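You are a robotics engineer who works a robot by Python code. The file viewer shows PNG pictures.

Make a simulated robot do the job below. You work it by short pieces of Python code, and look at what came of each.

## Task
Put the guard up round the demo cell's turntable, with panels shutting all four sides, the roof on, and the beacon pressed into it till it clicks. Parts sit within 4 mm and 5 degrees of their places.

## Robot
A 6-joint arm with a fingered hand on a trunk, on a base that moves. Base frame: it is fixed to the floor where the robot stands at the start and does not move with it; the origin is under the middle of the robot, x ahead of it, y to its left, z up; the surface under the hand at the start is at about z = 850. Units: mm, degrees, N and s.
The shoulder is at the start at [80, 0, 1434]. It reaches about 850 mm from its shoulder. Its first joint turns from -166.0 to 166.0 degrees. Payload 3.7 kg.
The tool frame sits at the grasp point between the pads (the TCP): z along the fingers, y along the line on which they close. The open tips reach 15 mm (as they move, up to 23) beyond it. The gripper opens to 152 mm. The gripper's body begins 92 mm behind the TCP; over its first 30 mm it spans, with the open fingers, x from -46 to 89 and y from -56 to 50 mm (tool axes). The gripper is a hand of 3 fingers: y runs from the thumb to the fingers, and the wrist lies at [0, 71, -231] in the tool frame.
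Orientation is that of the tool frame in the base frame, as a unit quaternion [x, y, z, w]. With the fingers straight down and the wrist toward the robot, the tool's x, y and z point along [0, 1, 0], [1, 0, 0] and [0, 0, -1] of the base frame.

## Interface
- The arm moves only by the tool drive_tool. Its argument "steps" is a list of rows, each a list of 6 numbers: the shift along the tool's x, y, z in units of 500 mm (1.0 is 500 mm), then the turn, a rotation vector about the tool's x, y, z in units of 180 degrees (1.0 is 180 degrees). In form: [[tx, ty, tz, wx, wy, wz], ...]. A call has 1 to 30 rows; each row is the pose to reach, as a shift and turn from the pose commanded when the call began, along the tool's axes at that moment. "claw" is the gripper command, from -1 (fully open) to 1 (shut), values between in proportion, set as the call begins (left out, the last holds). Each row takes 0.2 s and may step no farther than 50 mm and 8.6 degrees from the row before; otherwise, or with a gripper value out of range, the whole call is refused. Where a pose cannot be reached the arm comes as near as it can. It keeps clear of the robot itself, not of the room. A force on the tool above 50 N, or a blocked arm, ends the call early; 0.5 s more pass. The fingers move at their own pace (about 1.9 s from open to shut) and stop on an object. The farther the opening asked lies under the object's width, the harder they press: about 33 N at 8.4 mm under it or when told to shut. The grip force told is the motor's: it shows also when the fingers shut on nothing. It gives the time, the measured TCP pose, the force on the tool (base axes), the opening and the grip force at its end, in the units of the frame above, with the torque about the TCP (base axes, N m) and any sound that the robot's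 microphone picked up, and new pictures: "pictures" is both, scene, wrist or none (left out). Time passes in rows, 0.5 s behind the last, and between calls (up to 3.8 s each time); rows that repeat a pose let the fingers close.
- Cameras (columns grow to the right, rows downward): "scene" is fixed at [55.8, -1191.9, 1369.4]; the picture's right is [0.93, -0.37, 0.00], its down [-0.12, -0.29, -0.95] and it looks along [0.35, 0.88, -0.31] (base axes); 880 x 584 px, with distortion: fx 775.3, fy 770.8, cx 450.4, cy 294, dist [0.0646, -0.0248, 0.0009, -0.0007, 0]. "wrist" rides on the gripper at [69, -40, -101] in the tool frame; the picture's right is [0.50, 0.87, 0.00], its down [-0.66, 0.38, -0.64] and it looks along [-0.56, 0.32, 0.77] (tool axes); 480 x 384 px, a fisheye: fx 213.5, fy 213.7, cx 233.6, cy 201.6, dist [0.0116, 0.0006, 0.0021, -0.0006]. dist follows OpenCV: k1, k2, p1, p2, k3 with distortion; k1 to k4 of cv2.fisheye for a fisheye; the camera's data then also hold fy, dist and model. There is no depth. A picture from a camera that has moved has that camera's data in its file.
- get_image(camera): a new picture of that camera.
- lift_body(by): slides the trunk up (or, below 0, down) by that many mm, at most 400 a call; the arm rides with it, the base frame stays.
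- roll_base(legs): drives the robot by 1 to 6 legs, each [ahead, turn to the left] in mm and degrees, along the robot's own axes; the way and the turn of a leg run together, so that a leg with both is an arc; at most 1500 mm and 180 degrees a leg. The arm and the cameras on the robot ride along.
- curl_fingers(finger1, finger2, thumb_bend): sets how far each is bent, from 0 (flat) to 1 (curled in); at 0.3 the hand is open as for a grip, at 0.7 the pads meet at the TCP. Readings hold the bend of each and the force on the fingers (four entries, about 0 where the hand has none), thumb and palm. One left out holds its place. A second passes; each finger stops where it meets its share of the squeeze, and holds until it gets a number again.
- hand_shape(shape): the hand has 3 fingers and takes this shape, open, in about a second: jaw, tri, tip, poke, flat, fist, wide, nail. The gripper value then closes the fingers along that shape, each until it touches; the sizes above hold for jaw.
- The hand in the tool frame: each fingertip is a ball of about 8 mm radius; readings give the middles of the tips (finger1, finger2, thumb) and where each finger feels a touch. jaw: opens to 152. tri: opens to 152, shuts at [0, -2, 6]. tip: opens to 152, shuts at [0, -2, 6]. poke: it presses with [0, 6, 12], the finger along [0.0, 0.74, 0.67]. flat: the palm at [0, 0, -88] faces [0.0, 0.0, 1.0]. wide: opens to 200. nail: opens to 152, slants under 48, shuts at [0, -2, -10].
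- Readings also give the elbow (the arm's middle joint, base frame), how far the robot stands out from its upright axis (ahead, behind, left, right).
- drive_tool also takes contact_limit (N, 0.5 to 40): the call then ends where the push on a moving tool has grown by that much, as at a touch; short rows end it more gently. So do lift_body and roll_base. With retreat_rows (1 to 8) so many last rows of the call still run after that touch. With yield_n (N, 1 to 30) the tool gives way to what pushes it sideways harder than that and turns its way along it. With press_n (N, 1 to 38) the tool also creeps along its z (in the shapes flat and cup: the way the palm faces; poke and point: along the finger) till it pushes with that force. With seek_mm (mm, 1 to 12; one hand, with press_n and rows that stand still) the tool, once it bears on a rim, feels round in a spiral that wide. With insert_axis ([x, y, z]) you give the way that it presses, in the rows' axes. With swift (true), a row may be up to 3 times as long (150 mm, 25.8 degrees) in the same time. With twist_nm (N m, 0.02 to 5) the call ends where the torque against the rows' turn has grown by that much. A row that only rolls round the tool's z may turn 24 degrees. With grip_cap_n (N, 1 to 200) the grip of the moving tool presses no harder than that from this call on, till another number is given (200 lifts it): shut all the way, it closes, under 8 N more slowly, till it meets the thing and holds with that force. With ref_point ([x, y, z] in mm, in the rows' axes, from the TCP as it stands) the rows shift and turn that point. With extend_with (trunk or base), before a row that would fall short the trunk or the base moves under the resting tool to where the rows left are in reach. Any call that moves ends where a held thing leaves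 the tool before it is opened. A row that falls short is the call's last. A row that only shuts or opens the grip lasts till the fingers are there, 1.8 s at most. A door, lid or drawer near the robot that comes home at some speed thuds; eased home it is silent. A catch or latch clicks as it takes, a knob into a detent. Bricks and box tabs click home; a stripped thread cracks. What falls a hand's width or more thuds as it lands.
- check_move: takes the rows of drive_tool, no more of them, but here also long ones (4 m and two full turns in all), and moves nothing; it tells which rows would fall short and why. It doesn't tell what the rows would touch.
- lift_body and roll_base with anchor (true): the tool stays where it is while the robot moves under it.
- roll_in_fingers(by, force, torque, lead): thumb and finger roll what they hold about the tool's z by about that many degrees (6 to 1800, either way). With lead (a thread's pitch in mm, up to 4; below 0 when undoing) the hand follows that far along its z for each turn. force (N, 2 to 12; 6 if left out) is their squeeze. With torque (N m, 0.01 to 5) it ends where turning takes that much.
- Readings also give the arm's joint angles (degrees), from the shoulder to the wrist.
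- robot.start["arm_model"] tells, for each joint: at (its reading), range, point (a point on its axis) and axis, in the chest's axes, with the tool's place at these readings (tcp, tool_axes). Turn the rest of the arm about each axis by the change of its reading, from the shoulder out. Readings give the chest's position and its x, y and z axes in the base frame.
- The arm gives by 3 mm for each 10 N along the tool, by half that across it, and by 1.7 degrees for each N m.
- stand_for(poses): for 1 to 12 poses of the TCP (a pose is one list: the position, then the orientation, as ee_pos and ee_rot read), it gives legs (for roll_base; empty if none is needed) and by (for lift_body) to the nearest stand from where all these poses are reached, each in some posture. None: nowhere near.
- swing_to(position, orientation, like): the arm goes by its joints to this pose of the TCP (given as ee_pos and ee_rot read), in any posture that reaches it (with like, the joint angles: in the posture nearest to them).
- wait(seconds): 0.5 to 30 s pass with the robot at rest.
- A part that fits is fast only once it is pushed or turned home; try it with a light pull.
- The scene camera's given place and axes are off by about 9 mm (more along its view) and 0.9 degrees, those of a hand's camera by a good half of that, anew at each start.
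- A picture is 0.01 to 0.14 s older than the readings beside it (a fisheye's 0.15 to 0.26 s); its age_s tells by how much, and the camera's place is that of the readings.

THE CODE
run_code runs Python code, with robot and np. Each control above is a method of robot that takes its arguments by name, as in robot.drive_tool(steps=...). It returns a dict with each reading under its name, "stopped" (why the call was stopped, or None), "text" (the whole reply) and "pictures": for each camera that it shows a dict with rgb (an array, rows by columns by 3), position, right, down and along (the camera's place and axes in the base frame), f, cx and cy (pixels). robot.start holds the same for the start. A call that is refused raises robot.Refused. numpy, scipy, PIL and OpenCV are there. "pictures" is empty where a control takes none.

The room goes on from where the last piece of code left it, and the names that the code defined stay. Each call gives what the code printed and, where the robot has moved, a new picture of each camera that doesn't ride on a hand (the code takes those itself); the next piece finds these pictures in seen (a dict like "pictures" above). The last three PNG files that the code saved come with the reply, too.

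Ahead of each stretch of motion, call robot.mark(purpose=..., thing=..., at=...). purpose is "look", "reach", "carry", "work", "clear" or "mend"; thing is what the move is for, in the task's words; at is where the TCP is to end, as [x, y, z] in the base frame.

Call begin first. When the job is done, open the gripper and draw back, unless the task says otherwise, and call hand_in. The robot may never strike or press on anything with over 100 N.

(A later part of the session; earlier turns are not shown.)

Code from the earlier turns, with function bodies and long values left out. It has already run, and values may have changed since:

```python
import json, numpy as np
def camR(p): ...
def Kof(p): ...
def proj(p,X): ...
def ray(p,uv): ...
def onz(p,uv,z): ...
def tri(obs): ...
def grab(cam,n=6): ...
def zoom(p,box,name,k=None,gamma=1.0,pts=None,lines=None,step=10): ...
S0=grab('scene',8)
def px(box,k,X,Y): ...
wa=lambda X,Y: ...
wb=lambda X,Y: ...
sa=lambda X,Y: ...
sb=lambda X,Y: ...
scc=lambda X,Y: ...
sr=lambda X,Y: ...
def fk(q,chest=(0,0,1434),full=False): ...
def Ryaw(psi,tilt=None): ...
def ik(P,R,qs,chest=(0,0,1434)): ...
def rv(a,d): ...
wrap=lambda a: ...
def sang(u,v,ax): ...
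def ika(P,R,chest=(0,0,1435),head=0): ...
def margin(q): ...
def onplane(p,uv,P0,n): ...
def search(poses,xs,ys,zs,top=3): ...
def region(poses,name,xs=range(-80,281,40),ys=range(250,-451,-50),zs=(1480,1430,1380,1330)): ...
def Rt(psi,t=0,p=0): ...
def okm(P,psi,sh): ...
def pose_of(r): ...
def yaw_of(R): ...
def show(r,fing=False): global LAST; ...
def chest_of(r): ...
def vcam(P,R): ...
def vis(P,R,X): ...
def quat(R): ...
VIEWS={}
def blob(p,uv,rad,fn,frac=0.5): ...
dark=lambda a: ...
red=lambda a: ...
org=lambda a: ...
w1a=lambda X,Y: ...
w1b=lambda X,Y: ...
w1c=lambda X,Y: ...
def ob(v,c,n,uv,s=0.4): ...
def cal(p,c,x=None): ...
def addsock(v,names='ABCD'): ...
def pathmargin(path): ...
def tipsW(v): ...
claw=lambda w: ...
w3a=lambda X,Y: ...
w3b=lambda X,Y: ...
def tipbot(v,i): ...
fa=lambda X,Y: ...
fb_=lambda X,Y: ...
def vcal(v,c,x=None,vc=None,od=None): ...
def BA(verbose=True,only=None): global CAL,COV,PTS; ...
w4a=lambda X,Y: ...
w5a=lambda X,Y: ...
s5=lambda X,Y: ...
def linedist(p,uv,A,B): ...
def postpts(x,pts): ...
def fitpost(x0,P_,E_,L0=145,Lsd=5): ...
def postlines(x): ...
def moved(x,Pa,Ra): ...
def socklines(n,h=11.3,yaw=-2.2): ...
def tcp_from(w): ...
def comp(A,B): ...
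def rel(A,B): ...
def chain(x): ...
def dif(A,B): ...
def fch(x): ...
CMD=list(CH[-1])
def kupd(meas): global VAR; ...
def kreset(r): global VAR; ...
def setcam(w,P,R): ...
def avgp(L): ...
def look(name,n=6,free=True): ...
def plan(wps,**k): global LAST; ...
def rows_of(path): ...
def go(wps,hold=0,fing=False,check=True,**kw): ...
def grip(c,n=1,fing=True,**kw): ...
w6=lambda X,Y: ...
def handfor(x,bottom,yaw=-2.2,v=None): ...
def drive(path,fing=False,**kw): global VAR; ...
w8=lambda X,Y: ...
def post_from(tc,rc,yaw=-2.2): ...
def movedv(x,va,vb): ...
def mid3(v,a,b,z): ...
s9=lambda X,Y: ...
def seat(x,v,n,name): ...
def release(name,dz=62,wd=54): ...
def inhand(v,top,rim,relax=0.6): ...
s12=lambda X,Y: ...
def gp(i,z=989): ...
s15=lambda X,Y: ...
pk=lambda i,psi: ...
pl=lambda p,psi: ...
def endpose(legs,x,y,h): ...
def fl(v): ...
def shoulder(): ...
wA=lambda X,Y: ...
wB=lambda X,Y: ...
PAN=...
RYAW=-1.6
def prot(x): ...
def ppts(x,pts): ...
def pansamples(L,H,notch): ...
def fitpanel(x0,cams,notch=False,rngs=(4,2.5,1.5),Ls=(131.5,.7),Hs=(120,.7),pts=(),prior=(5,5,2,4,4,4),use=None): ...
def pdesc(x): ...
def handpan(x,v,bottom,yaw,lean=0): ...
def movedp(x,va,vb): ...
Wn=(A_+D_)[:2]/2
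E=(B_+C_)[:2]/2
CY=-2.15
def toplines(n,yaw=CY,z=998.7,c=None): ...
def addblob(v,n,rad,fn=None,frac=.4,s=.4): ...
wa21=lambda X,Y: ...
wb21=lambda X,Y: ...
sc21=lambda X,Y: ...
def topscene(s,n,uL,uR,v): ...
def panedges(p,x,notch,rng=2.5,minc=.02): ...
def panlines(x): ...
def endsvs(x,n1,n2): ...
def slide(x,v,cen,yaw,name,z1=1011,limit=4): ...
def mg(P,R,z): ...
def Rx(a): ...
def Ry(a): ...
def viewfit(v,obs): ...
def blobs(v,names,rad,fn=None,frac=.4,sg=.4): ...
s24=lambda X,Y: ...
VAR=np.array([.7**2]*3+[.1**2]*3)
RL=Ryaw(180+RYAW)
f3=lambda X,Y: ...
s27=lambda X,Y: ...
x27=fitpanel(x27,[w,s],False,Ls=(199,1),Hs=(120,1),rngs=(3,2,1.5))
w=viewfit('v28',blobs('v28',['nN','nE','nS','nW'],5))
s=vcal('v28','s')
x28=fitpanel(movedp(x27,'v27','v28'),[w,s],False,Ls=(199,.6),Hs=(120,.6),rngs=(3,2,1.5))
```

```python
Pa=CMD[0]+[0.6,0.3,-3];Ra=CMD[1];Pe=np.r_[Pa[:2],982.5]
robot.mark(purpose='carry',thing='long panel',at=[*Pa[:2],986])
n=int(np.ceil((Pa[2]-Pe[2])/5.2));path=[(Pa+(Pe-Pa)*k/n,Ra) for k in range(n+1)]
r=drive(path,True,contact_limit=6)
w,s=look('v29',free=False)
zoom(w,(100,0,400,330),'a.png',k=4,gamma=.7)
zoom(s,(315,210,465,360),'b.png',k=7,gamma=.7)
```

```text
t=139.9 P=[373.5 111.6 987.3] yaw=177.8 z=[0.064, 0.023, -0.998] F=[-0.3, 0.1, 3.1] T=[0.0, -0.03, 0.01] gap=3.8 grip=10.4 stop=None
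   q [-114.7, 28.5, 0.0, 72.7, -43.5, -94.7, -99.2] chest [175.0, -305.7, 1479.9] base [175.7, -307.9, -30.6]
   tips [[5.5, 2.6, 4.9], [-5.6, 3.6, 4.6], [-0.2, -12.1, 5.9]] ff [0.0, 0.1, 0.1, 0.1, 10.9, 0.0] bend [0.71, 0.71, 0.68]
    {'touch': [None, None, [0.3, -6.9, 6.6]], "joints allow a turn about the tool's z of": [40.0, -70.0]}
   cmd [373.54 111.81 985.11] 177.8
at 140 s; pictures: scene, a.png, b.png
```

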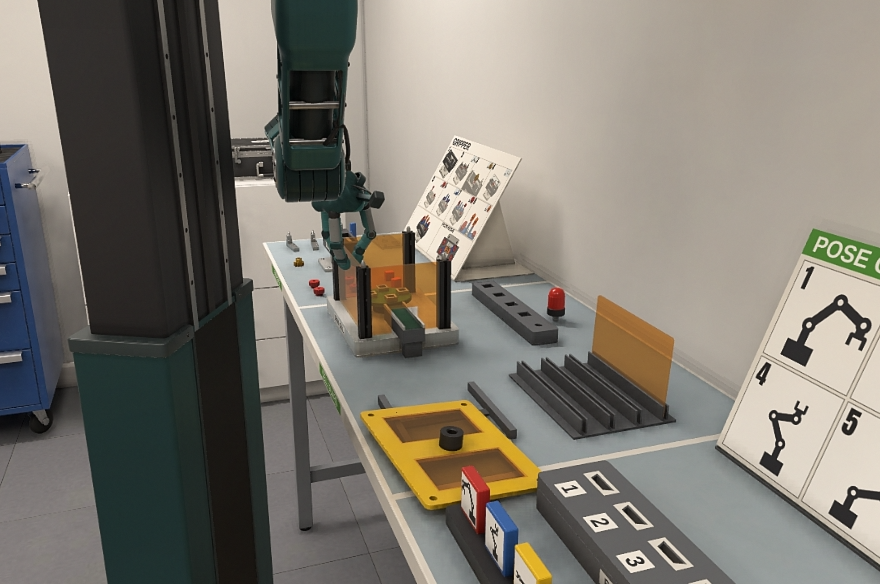

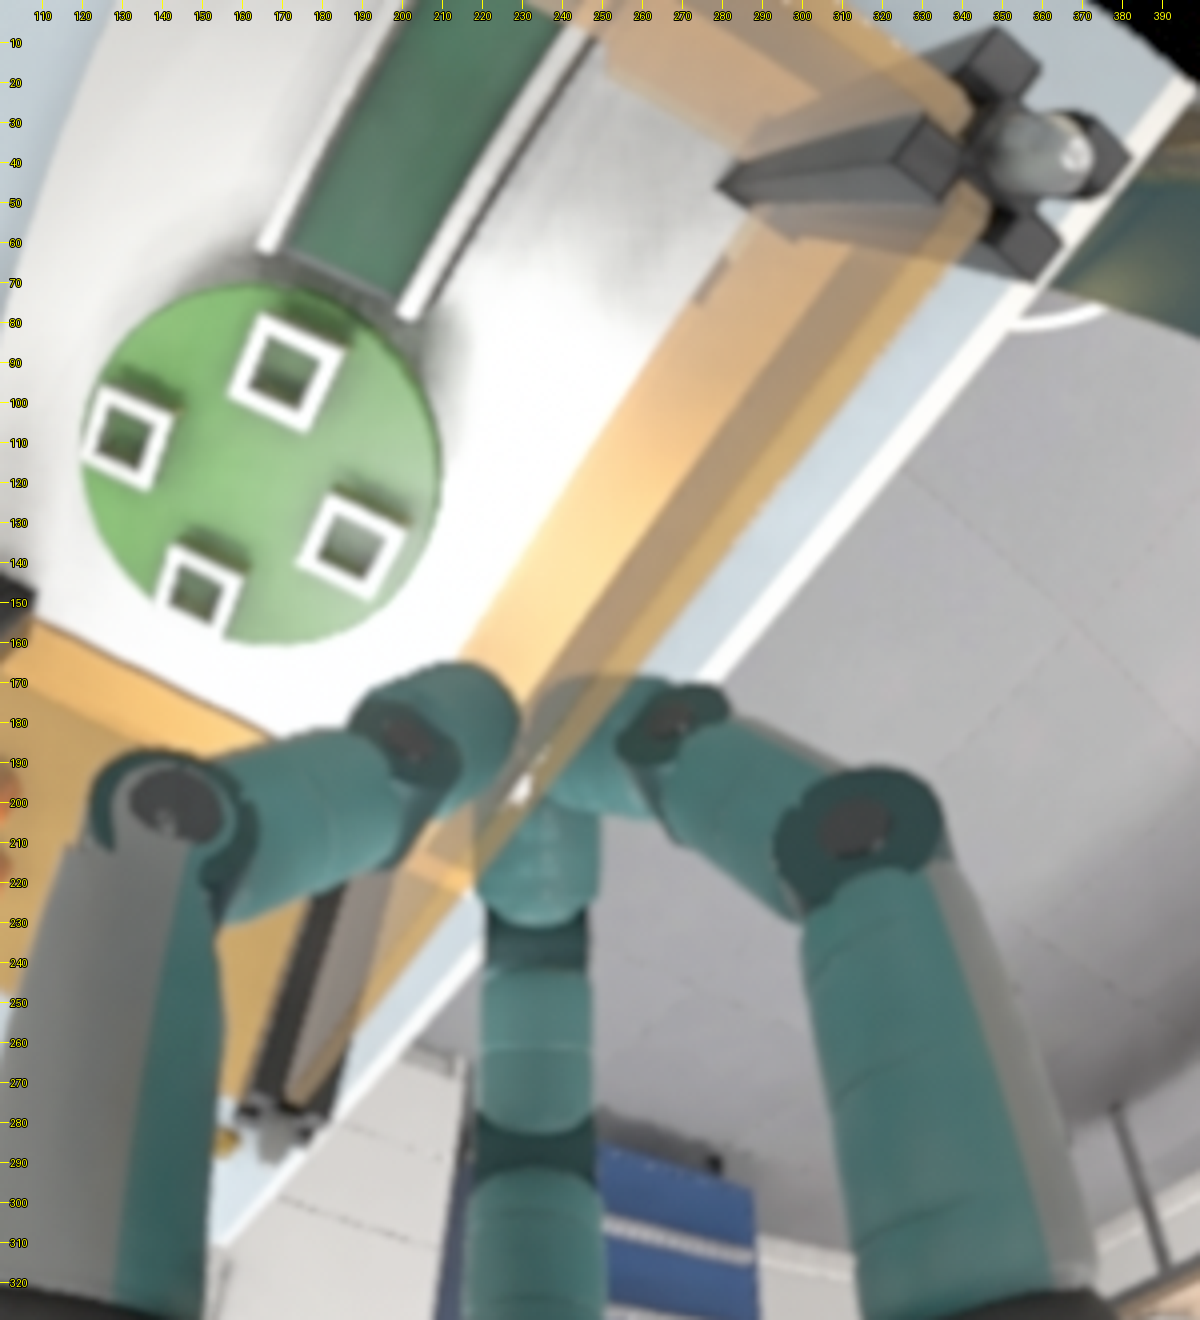

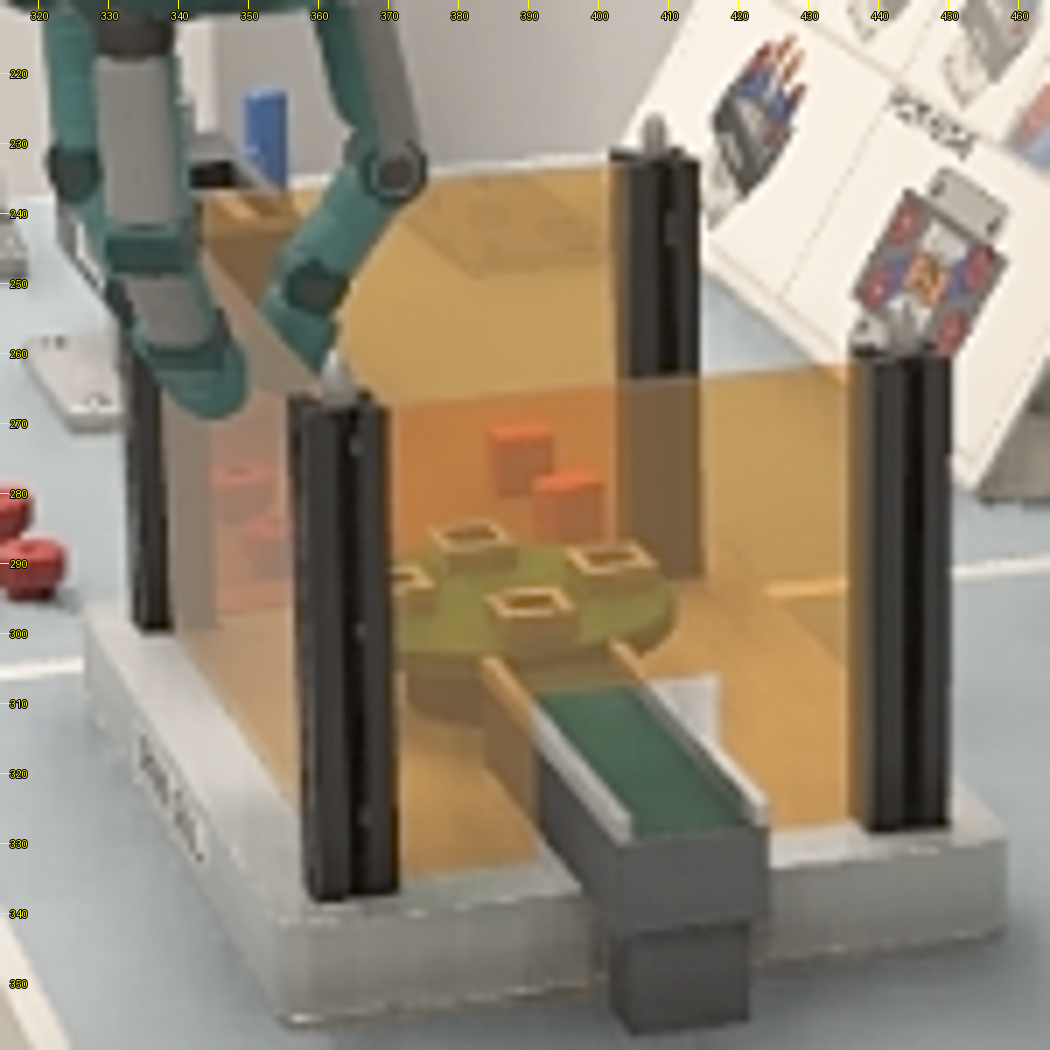

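```python
CMD[0][2]=983.0;VAR[2]=1.5**2
up=release('long panel',58,38)
g=np.array([700.2,-285.3,964.]);up=CMD[0]+[0,0,60]
robot.mark(purpose='reach',thing='last long panel',at=g.tolist())
go([(up,CMD[1],12),(g+[-45,70,80],RL,30),(g+[0,0,48],RL,12),(g,RL)],vmax=40)
grip(1.0,2,grip_cap_n=10)
w,s=look('v30')
zoom(w,(130,10,480,310),'a.png',k=4,gamma=.8,step=20)
```

```text
t=141.8 P=[373.6 111.8 987.4] yaw=177.6 z=[0.063, 0.021, -0.998] F=[-0.3, 0.2, 0.4] T=[0.0, 0.0, 0.0] gap=38.2 grip=0.0 stop=None
   q [-114.7, 28.5, 0.0, 72.7, -43.5, -94.8, -99.2] chest [175.2, -305.3, 1479.8] base [175.7, -307.9, -30.6]
    {'mean force': [-0.14, -0.06, 0.04], "joints allow a turn about the tool's z of": [40.0, -70.0]}
   cmd [373.55 111.81 986.43] 177.7
t=145.5 P=[ 699.3 -285.2  961.7] yaw=178.5 z=[-0.001, 0.001, -1.0] F=[-0.3, -0.2, -0.2] T=[0.04, -0.01, 0.0] gap=38.3 grip=0.1 stop=None
   q [-39.4, 16.1, 0.0, 88.4, -7.5, -65.1, -168.5] chest [173.6, -305.0, 1478.8] base [175.7, -307.9, -30.6]
    {"joints allow a turn about the tool's z of": [120.0, 0.0]}
   cmd [ 700.05 -285.28  962.98] 178.4
t=147.6 P=[ 698.6 -285.3  962.2] yaw=178.5 z=[-0.001, 0.001, -1.0] F=[-3.6, 0.1, -0.5] T=[-0.01, -0.02, 0.01] gap=2.6 grip=9.6 stop=None
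   q [-39.5, 15.9, 0.0, 88.6, -7.6, -65.3, -168.5] chest [173.7, -304.1, 1479.3] base [175.6, -307.9, -30.6]
   tips [[8.0, 4.5, 6.4], [-6.3, 4.4, 5.1], [0.2, -10.6, 6.3]] ff [8.7, 8.1, 0.0, 0.1, 12.3, 0.0] bend [0.7, 0.7, 0.69]
    {'mean force': [-1.0, -0.48, 0.33], 'touch': [[7.3, -0.8, 7.3], [-6.6, -0.9, 5.6], [0.6, -5.4, 6.0]], "joints allow a turn about the tool's z of": [120.0, 0.0]}
   cmd [ 700.05 -285.28  962.98] 178.4
at 148 s; pictures: scene, a.png
```

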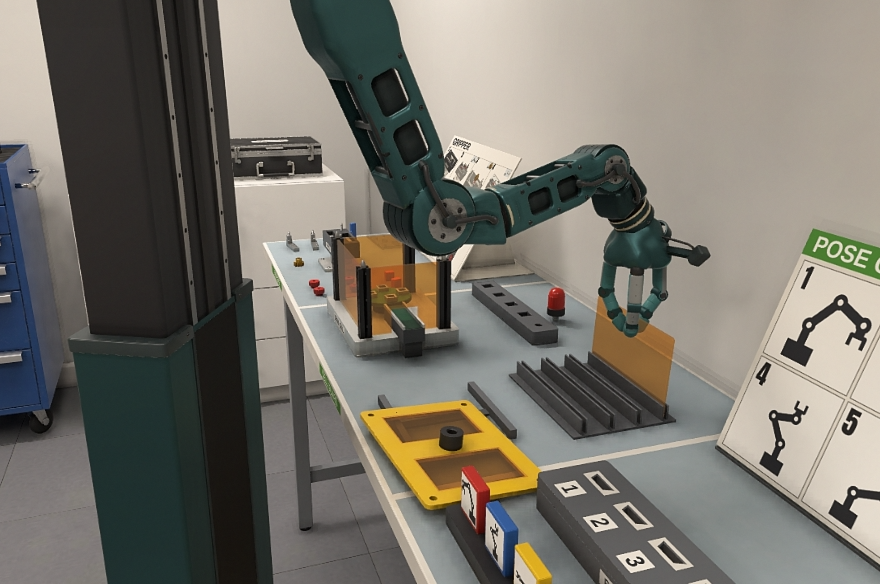

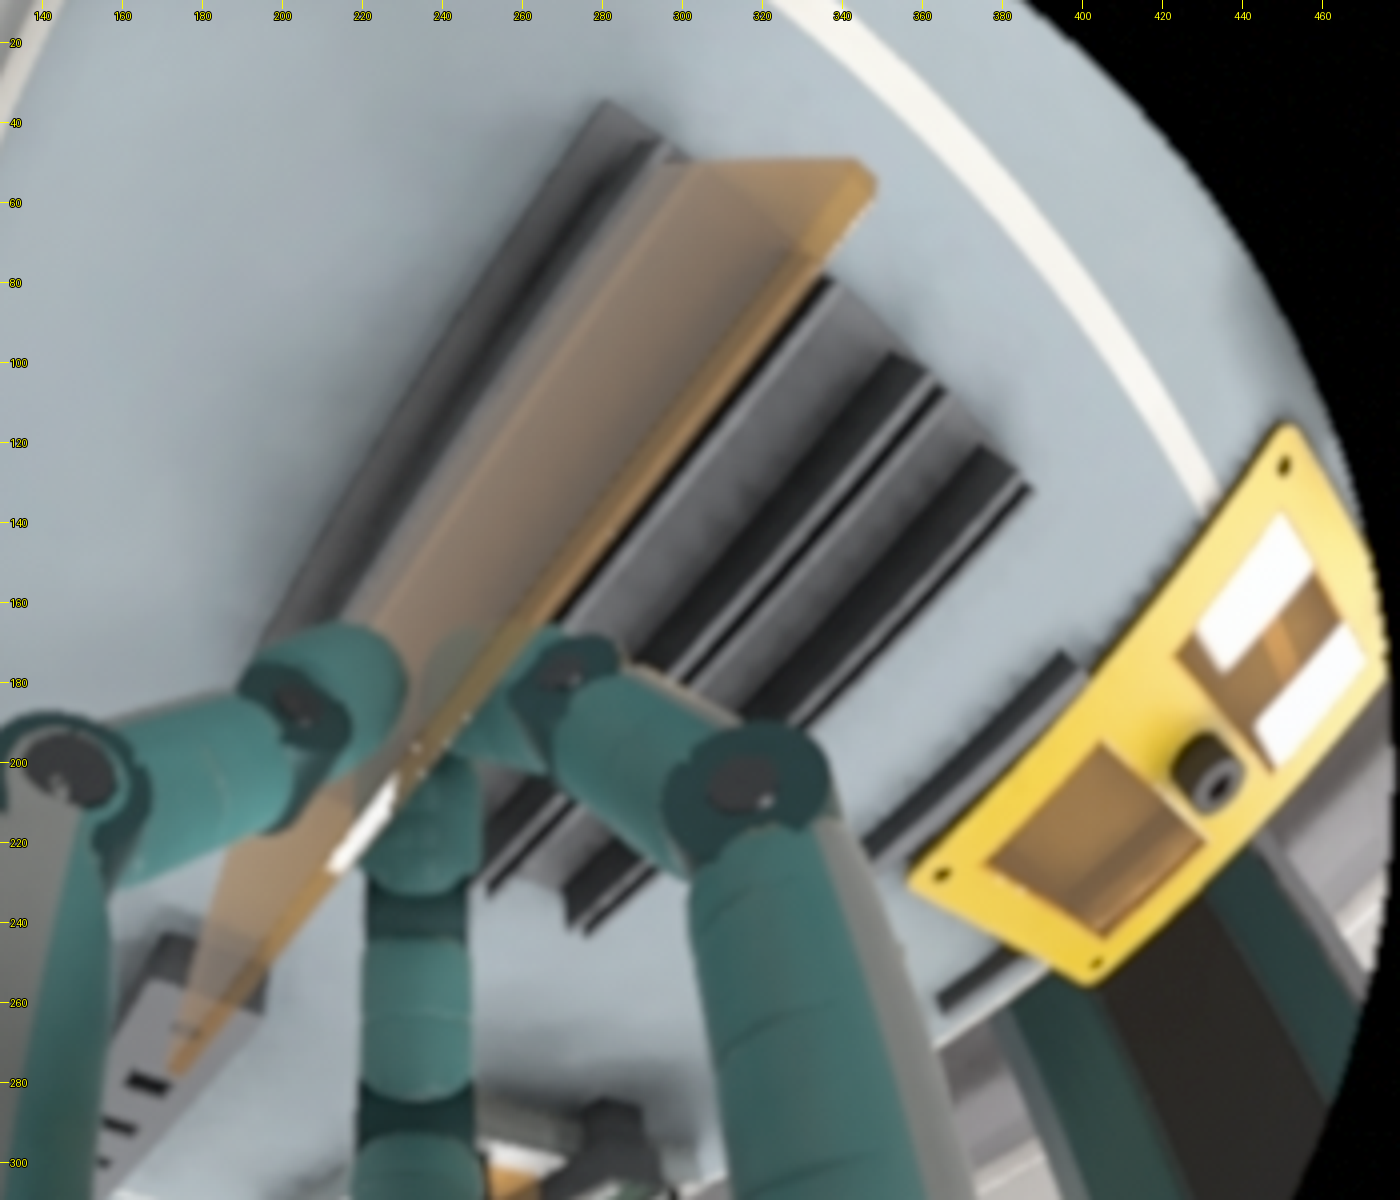

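```python
x30=movedp(x27,'v27','v30');x30[:3]+=[0,0,1.5];Ph,Rh=handpan(x30,'v30',[*E,1019],CY);G0=CMD[0].copy();print(Ph,Rh[:,2])
wps=[(G0+[-2.5,0,5],CMD[1],3),(G0+[-1.5,0,54],CMD[1],16),((672,-215,1082),RL,30),((590,0,1136),Ry(-2)@RL,50),(Ph+[18,-12,5],Rh,10),(Ph,Rh)]
path=plan(wps,vmax=32,wmax=7);path=[(G0+[-2.5,0,3],CMD[1])]+path;print([float(m) for m in pathmargin(path)])
robot.mark(purpose='carry',thing='last long panel',at=[*E,987])
drive(path,True)
w,s=look('v31');x31=movedp(x30,'v30','v31')
zoom(w,(130,10,410,310),'a.png',k=4,gamma=.7,lines=panlines(x31)+toplines('C')+toplines('B'))
zoom(s,(370,130,490,290),'b.png',k=8,gamma=.7,lines=panlines(x31)+toplines('C')+toplines('B'))
```

```text
[ 513.77  106.45 1126.5 ] [ 0.07  0.02 -1.  ]
[3.0, 3.0, 2.0, 4.0, 6.0, 8.0, 11.0, 14.0, 17.0, 17.0, 16.0, 15.0, 14.0, 14.0, 14.0, 14.0, 15.0, 15.0, 15.0]
t=151.9 P=[ 514.3  106.3 1126.3] yaw=177.6 z=[0.068, 0.024, -0.997] F=[-0.6, -0.2, -2.3] T=[0.0, 0.01, -0.01] gap=2.3 grip=10.2 stop=None
   q [-98.0, 40.0, 0.0, 82.7, -40.9, -99.9, -125.2] chest [175.1, -306.0, 1479.3] base [175.7, -307.9, -30.6]
   tips [[7.7, 3.8, 4.7], [-6.3, 4.4, 5.1], [0.2, -10.6, 6.3]] ff [9.6, 9.6, 0.0, 0.1, 13.2, 0.0] bend [0.7, 0.71, 0.69]
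    {'touch': [[4.4, 0.2, 5.5], [-5.0, -0.3, 6.3], [-0.3, -5.0, 7.0]], "joints allow a turn about the tool's z of": [30.0, -50.0]}
   cmd [ 513.85  106.43 1126.45] 177.7
at 152 s; pictures: scene, a.png, b.png
```

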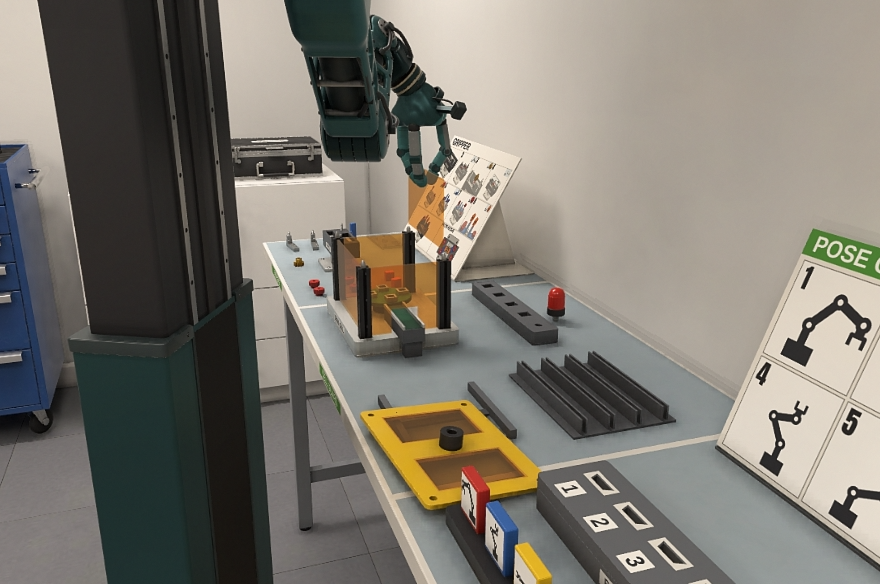

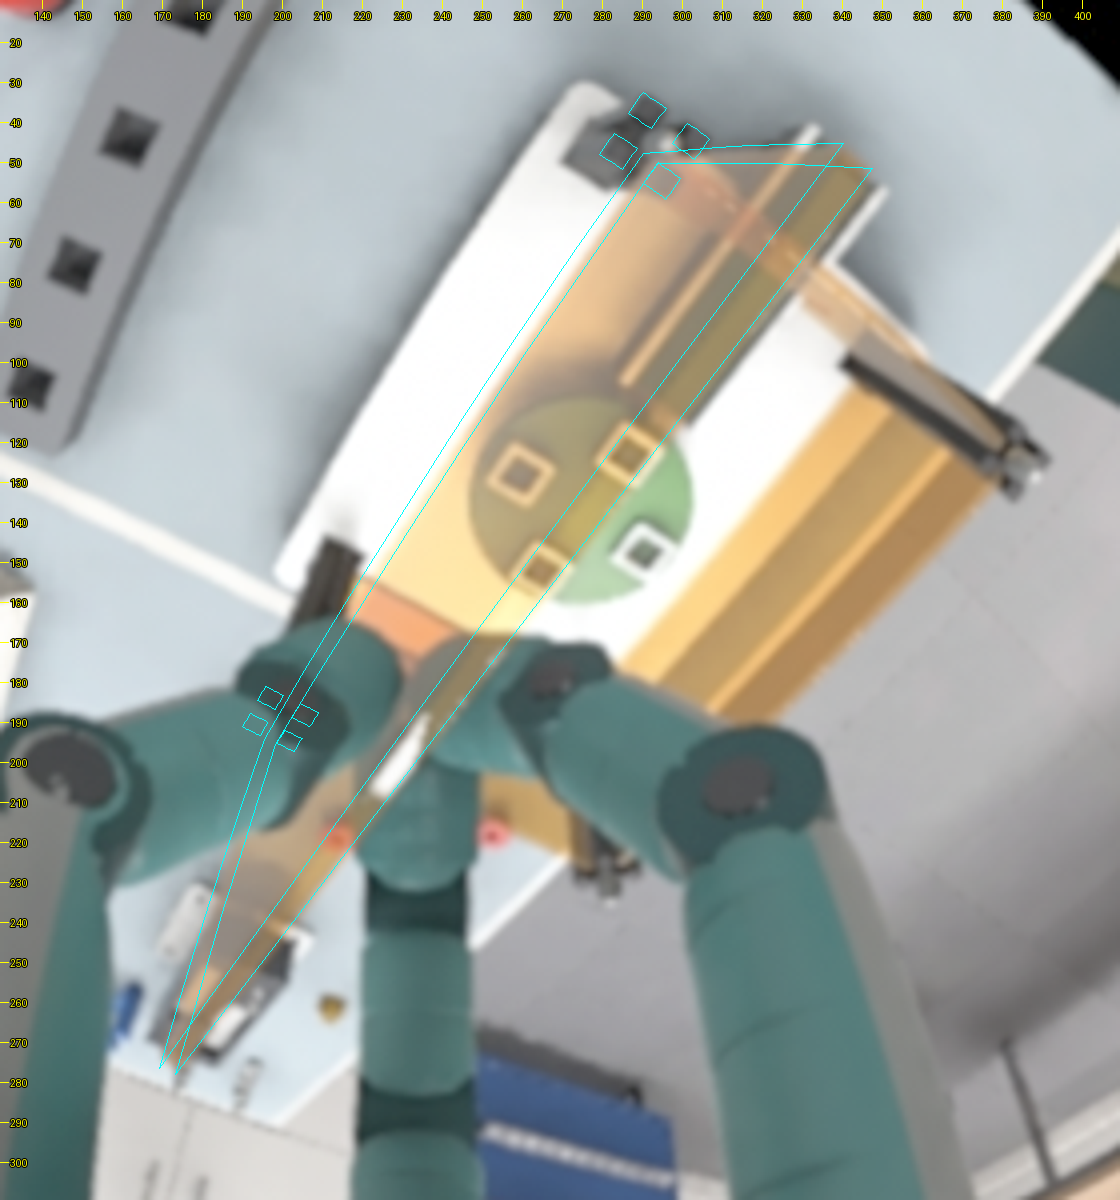

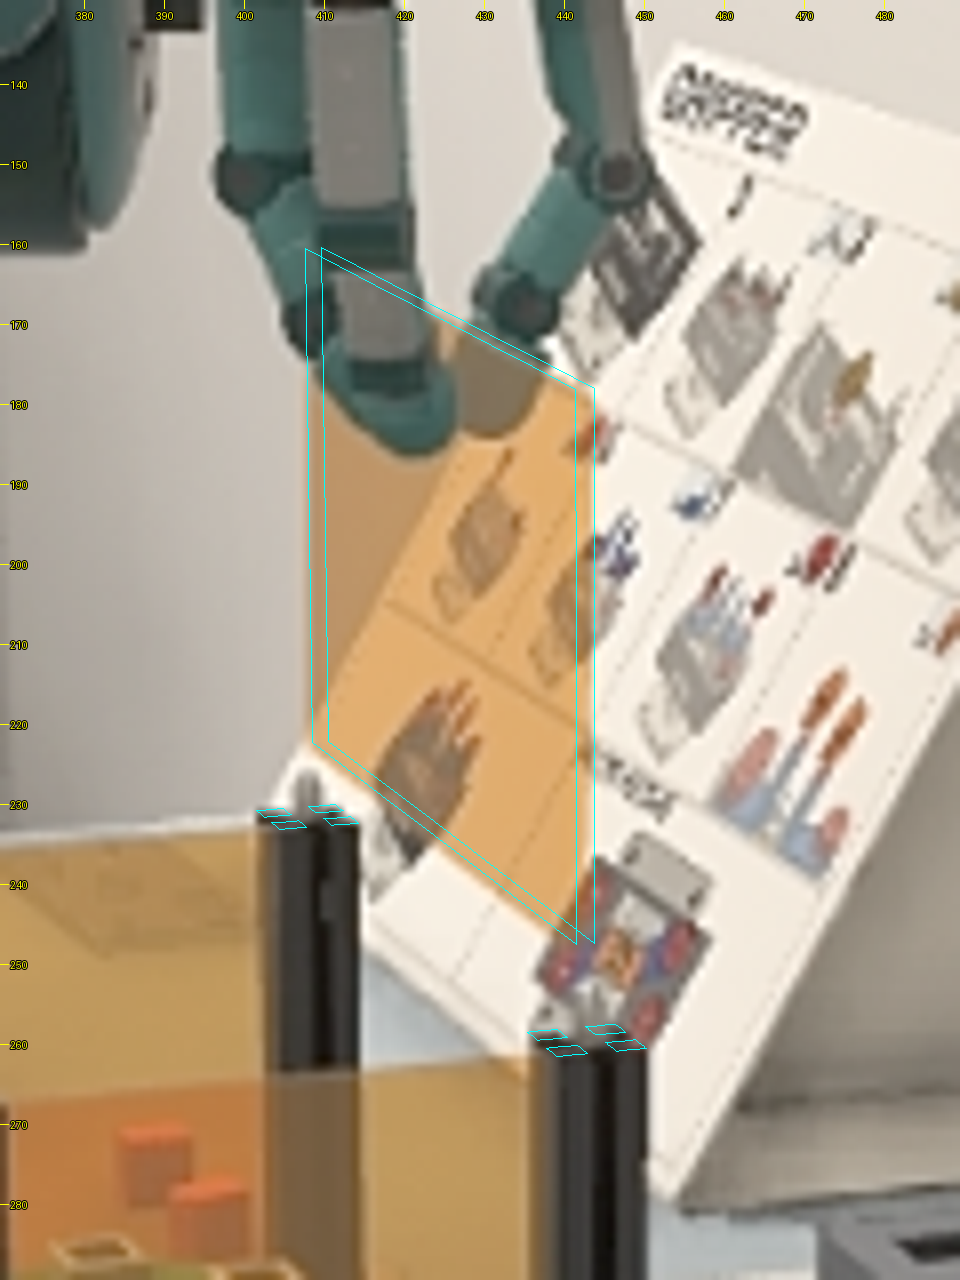

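```python
w=viewfit('v31',blobs('v31',['nN','nE','nS','nW'],4));s=vcal('v31','s')
s31=lambda X,Y:px((370,130),8,X,Y)
print('B top',topscene(s,'B',s31(257,860)[0],s31(360,860)[0],237),'C top',topscene(s,'C',s31(532,1100)[0],s31(650,1100)[0],267))
x31=fitpanel(x31,[w,s],False,Ls=(199,.6),Hs=(120,.6),rngs=(3,2,1.5));print(pdesc(x31));endsvs(x31,'C','B')
zoom(w,(255,20,355,90),'a.png',k=12,gamma=.6,lines=panlines(x31)+toplines('C'))
zoom(s,(395,155,455,270),'b.png',k=10,gamma=.7,lines=panlines(x31))
```

```text
v31 view corr [ 0.3  -0.1  -0.11 -0.03 -0.08 -0.  ] res [ 0.3 -0.2 -0.7 -0.5  0.   0.5 -0.  -0.2]
B top [ 0.06 -0.02  0.  ] C top [ 0.9  -0.32  0.  ]
n [{'T': 15, 'B': 15, 'P': 8, 'M': 13}, {'T': 12, 'B': 22, 'P': 11, 'M': 13}] med res 0.25
x [ 519.69  105.49 1137.38    0.      0.7    -2.46  199.07  119.56] sd [0.15 0.39 0.33 0.2  0.11 0.08 0.52 0.41]
yaw -2.46 up [ 0.01 -0.    1.  ] bottom ends [[514.0, 6.1, 1017.9], [522.5, 205.0, 1017.8]]
across [np.float64(-0.77), np.float64(0.32)] end gaps to post axes 4.19 7.14 z [1017.9 1017.8]
at 152 s; pictures: a.png, b.png
```

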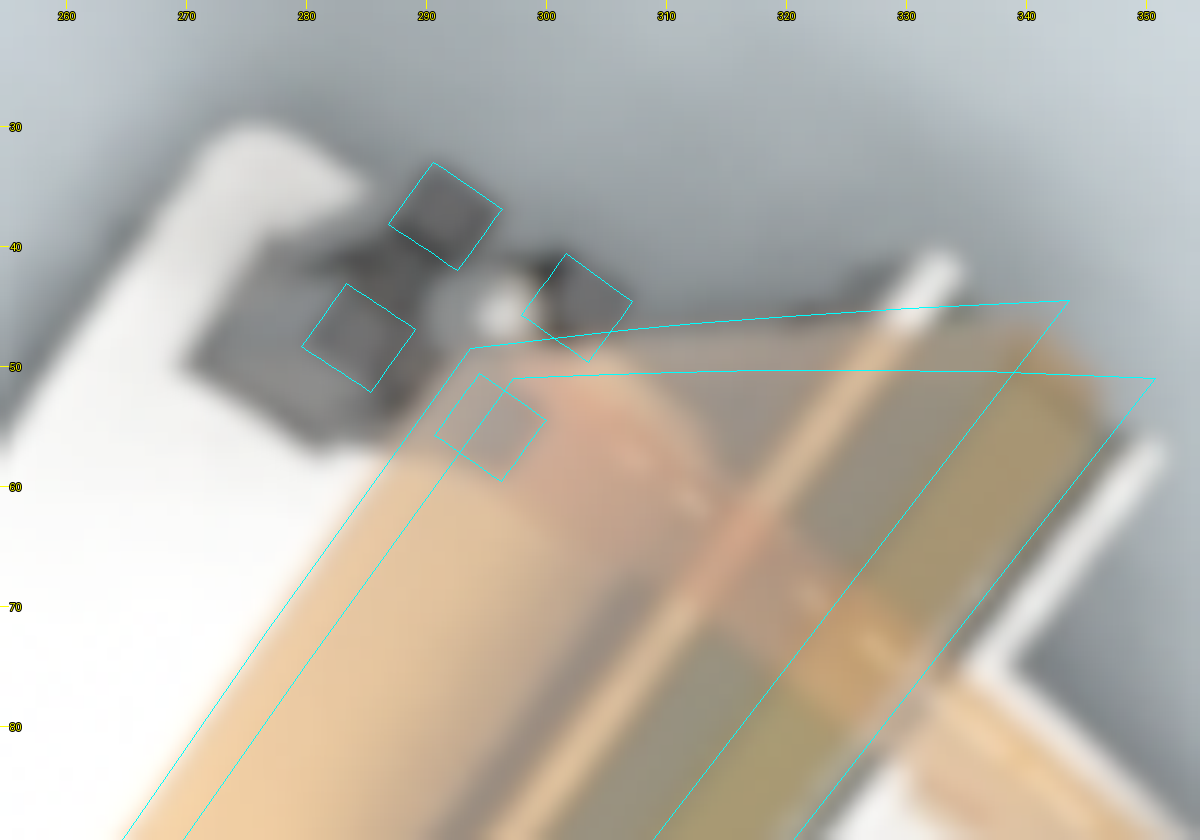

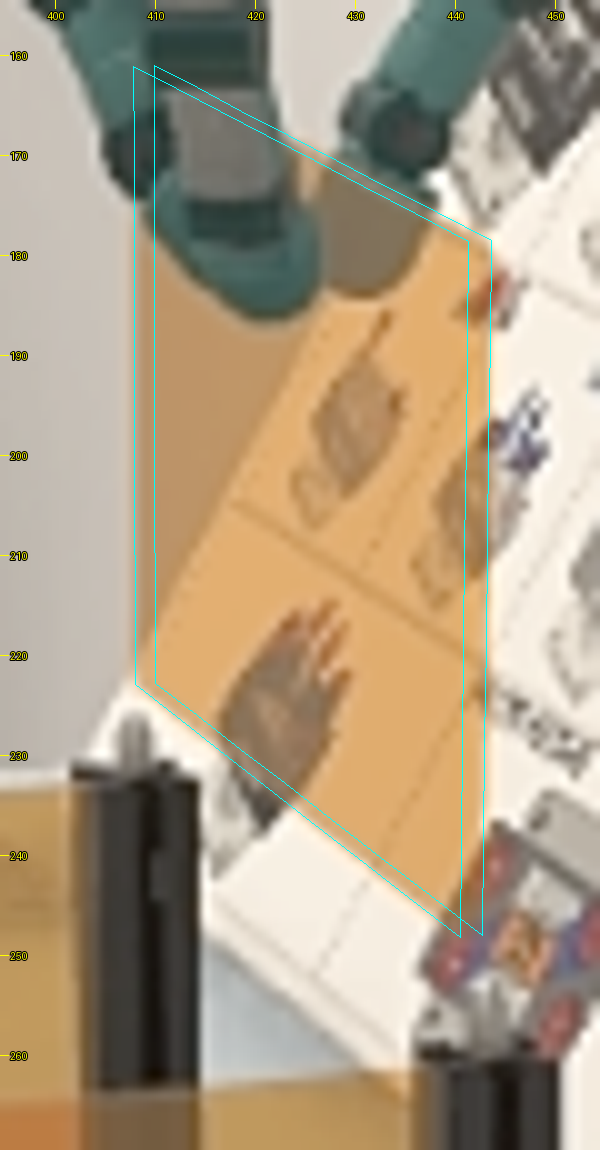

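```python
slide(x31,'v31',E+[.2,-.5],CY+.15,'last long panel',z1=1012,limit=5.5)
w,s=look('v32',free=False)
zoom(w,(100,0,400,330),'a.png',k=4,gamma=.7)
zoom(s,(315,210,465,360),'b.png',k=7,gamma=.7)
```

```text
28 16.0 36.0
t=153.9 P=[ 513.5  107.5 1099.3] yaw=178.3 z=[0.077, 0.019, -0.997] F=[-0.2, -0.2, -1.7] T=[-0.02, -0.01, -0.03] gap=2.2 grip=10.1 stop=stopped in row 7: the force on the tool changed by as much as was asked; the commanded pose now lies on the row's line, as far along as the tool got
   q [-98.4, 37.9, 0.0, 80.3, -40.8, -96.4, -122.6] chest [176.5, -302.8, 1479.8] base [175.6, -307.9, -30.6]
   tips [[5.5, 4.2, 4.8], [-6.2, 4.2, 4.3], [0.2, -10.6, 6.3]] ff [10.5, 9.9, 0.0, 0.1, 13.3, 0.0] bend [0.71, 0.71, 0.69]
    {'touch': [[3.9, 0.5, 6.2], [-4.1, -0.4, 5.7], [-0.2, -5.6, 7.0]], "joints allow a turn about the tool's z of": [40.0, -50.0], 'stopped in row 7': "the force on the tool changed by as much as was asked; the commanded pose now lies on the row's line, as far along as the tool got"}
   cmd [ 513.42  107.32 1099.3 ] 178.1
lower edge z 991.0728807196108
at 154 s; pictures: scene, a.png, b.png
```

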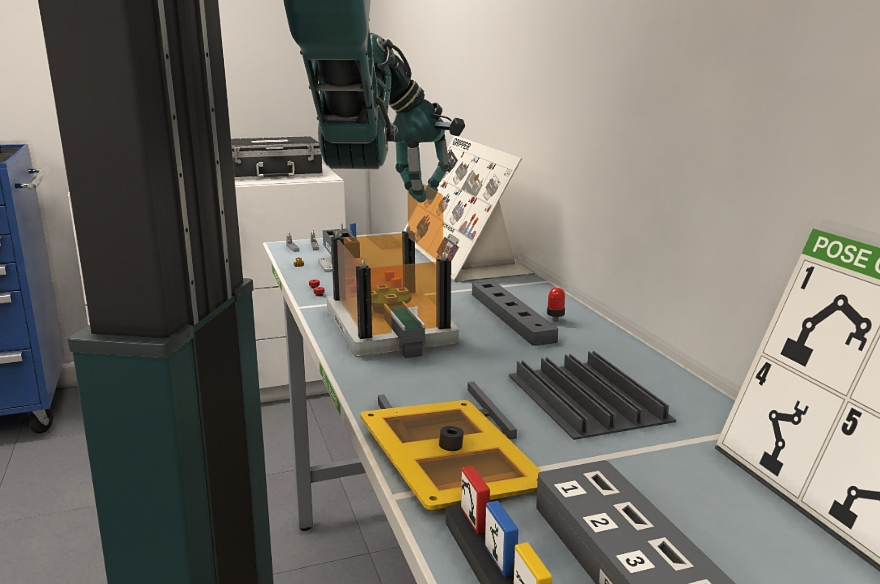

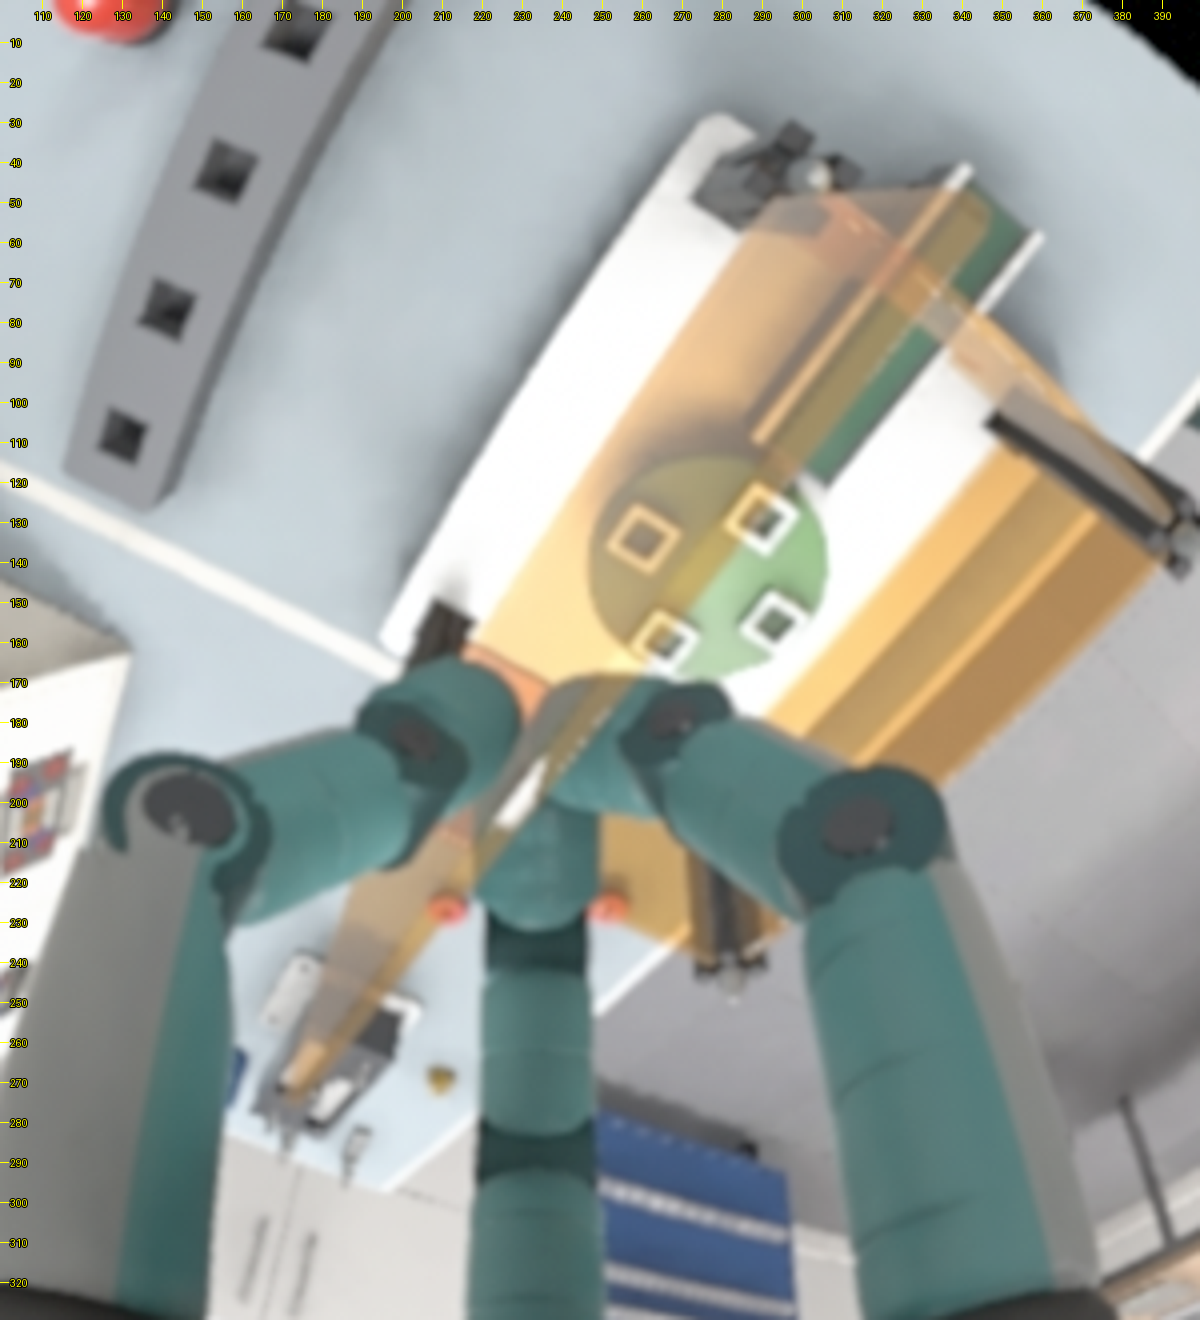

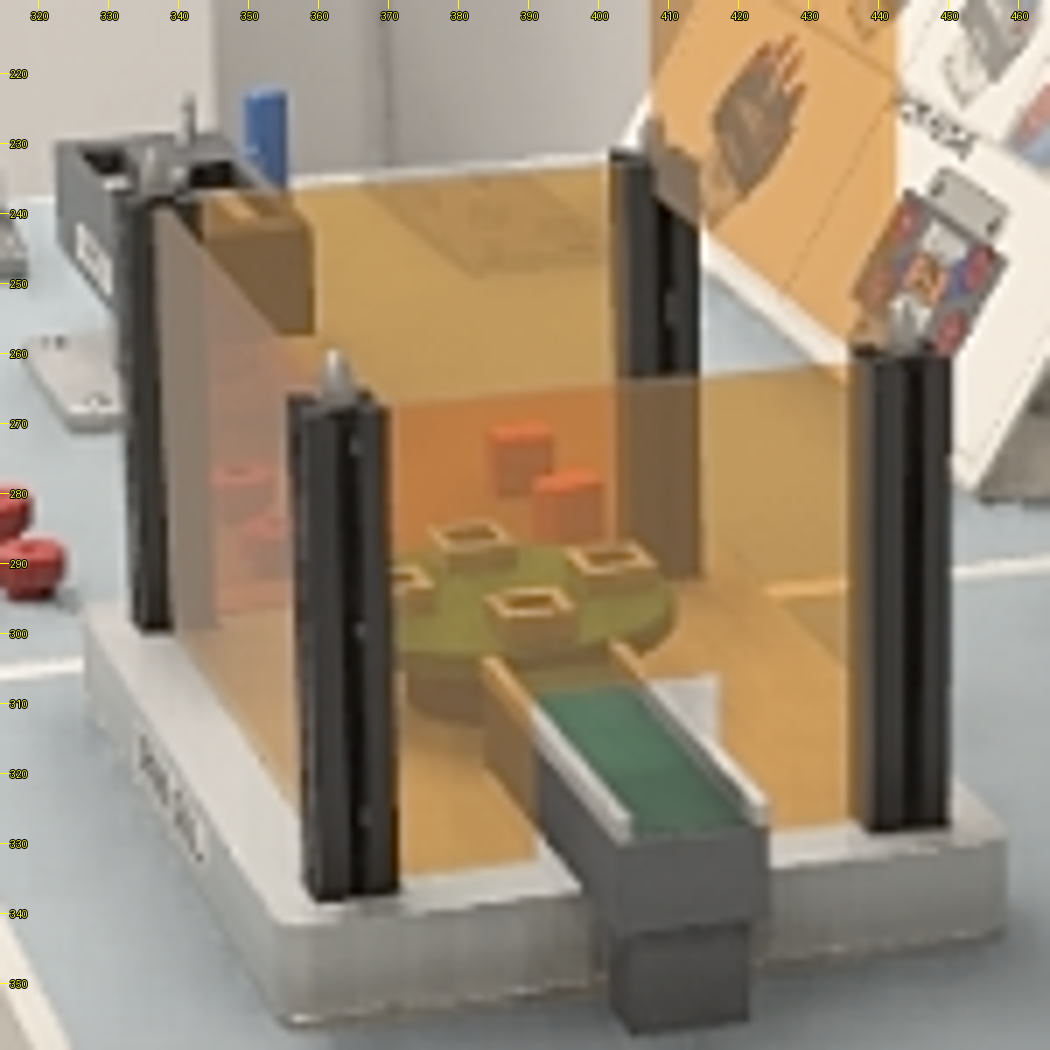

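```python
w=viewfit('v32',blobs('v32',['nN','nE','nS','nW'],4));s=vcal('v32','s')
x32=fitpanel(movedp(x31,'v31','v32'),[w,s],False,Ls=(199,.4),Hs=(120,.3),rngs=(3,2,1.5));print(pdesc(x32));endsvs(x32,'C','B')
zoom(w,(265,20,325,70),'a.png',k=18,gamma=.6,step=5,lines=panlines(x32)+toplines('C'))
zoom(s,(395,215,460,275),'b.png',k=16,gamma=.6,step=5,lines=panlines(x32))
```

```text
v32 view corr [ 0.05  0.16  0.05  0.03  0.   -0.01] res [ 0.4 -0.  -0.7 -0.5 -0.   0.5  0.1  0.2]
n [{'T': 10, 'B': 15, 'P': 8, 'M': 14}, {'T': 8, 'B': 17, 'P': 11, 'M': 14}] med res 0.3
x [ 518.34  106.71 1110.17   -0.21    0.08   -2.12  199.14  119.63] sd [0.15 0.39 0.37 0.28 0.11 0.09 0.44 0.48]
yaw -2.12 up [0. 0. 1.] bottom ends [[514.5, 6.8, 990.9], [521.8, 205.8, 990.2]]
across [np.float64(-0.27), np.float64(-0.38)] end gaps to post axes 4.9 6.36 z [990.9 990.2]
at 154 s; pictures: a.png, b.png
```

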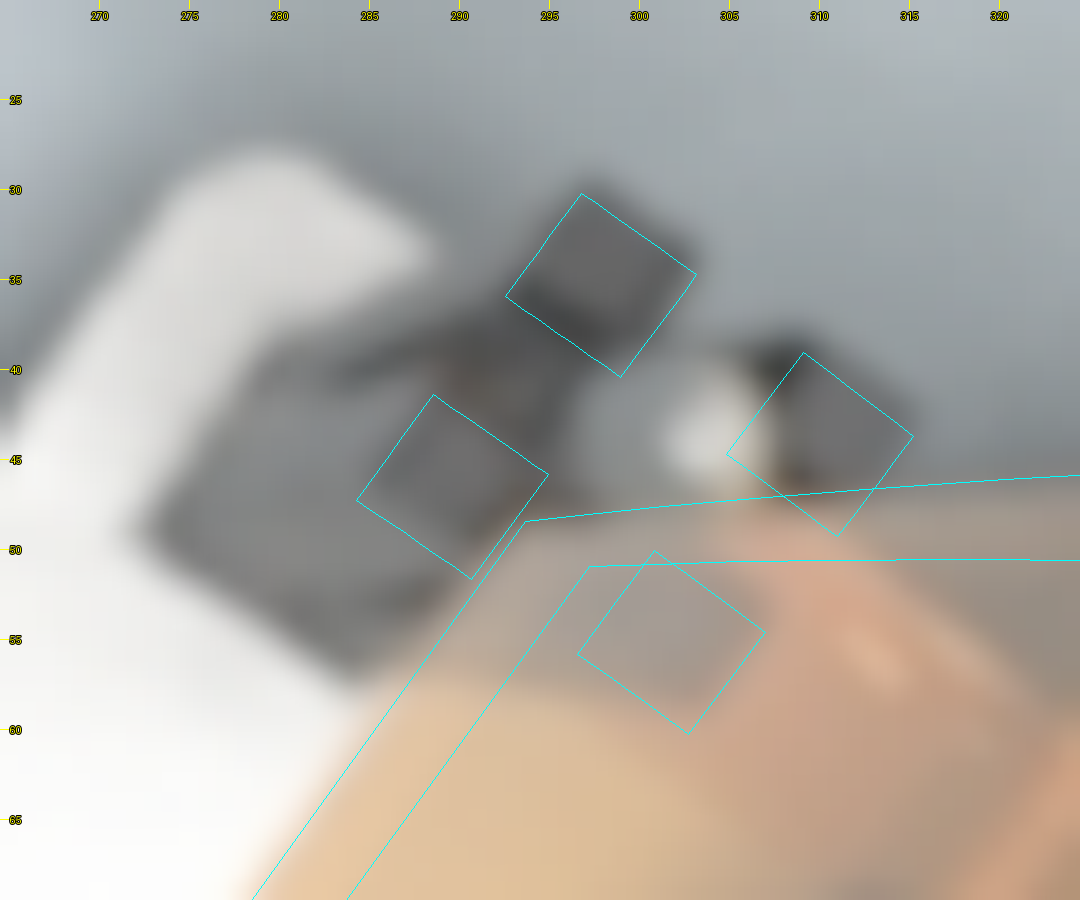

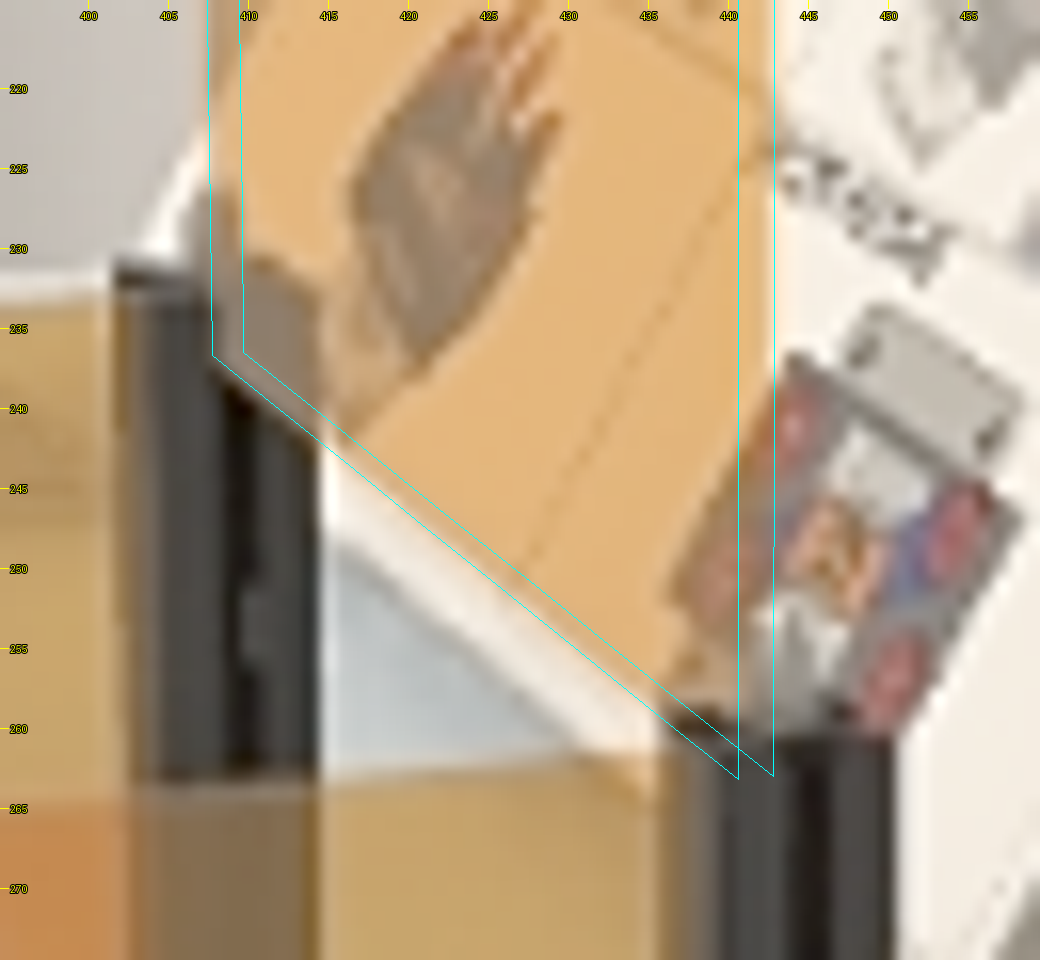

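```python
Pa=CMD[0]+[0.3,0,-3];Ra=CMD[1];Pe=np.r_[Pa[:2],981.5]
robot.mark(purpose='carry',thing='last long panel',at=[*Pa[:2],985])
n=int(np.ceil((Pa[2]-Pe[2])/5.2));path=[(Pa+(Pe-Pa)*k/n,Ra) for k in range(n+1)]
r=drive(path,True,contact_limit=6)
w,s=look('v33',free=False)
zoom(w,(100,0,400,330),'a.png',k=4,gamma=.7)
zoom(s,(315,210,465,360),'b.png',k=7,gamma=.7)
```

```text
t=159.6 P=[514.4 105.9 986.4] yaw=178.1 z=[0.077, 0.021, -0.997] F=[-0.2, 0.6, 0.3] T=[0.01, 0.01, 0.04] gap=2.5 grip=10.2 stop=stopped in row 24: the force on the tool changed by as much as was asked; the commanded pose now lies on the row's line, as far along as the tool got
   q [-98.3, 34.3, 0.0, 62.1, -41.3, -79.8, -108.3] chest [174.9, -305.2, 1479.2] base [175.7, -307.9, -30.6]
   tips [[5.5, 4.2, 4.8], [-6.2, 4.2, 4.3], [0.2, -10.6, 6.3]] ff [10.8, 10.2, 0.0, 0.0, 13.4, 0.0] bend [0.71, 0.71, 0.69]
    {'touch': [[3.9, 0.1, 5.9], [-3.3, -0.5, 5.8], [0.0, -6.0, 7.8]], "joints allow a turn about the tool's z of": [50.0, -50.0], 'stopped in row 24': "the force on the tool changed by as much as was asked; the commanded pose now lies on the row's line, as far along as the tool got"}
   cmd [513.72 107.32 986.4 ] 178.1
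at 160 s; pictures: scene, a.png, b.png
```

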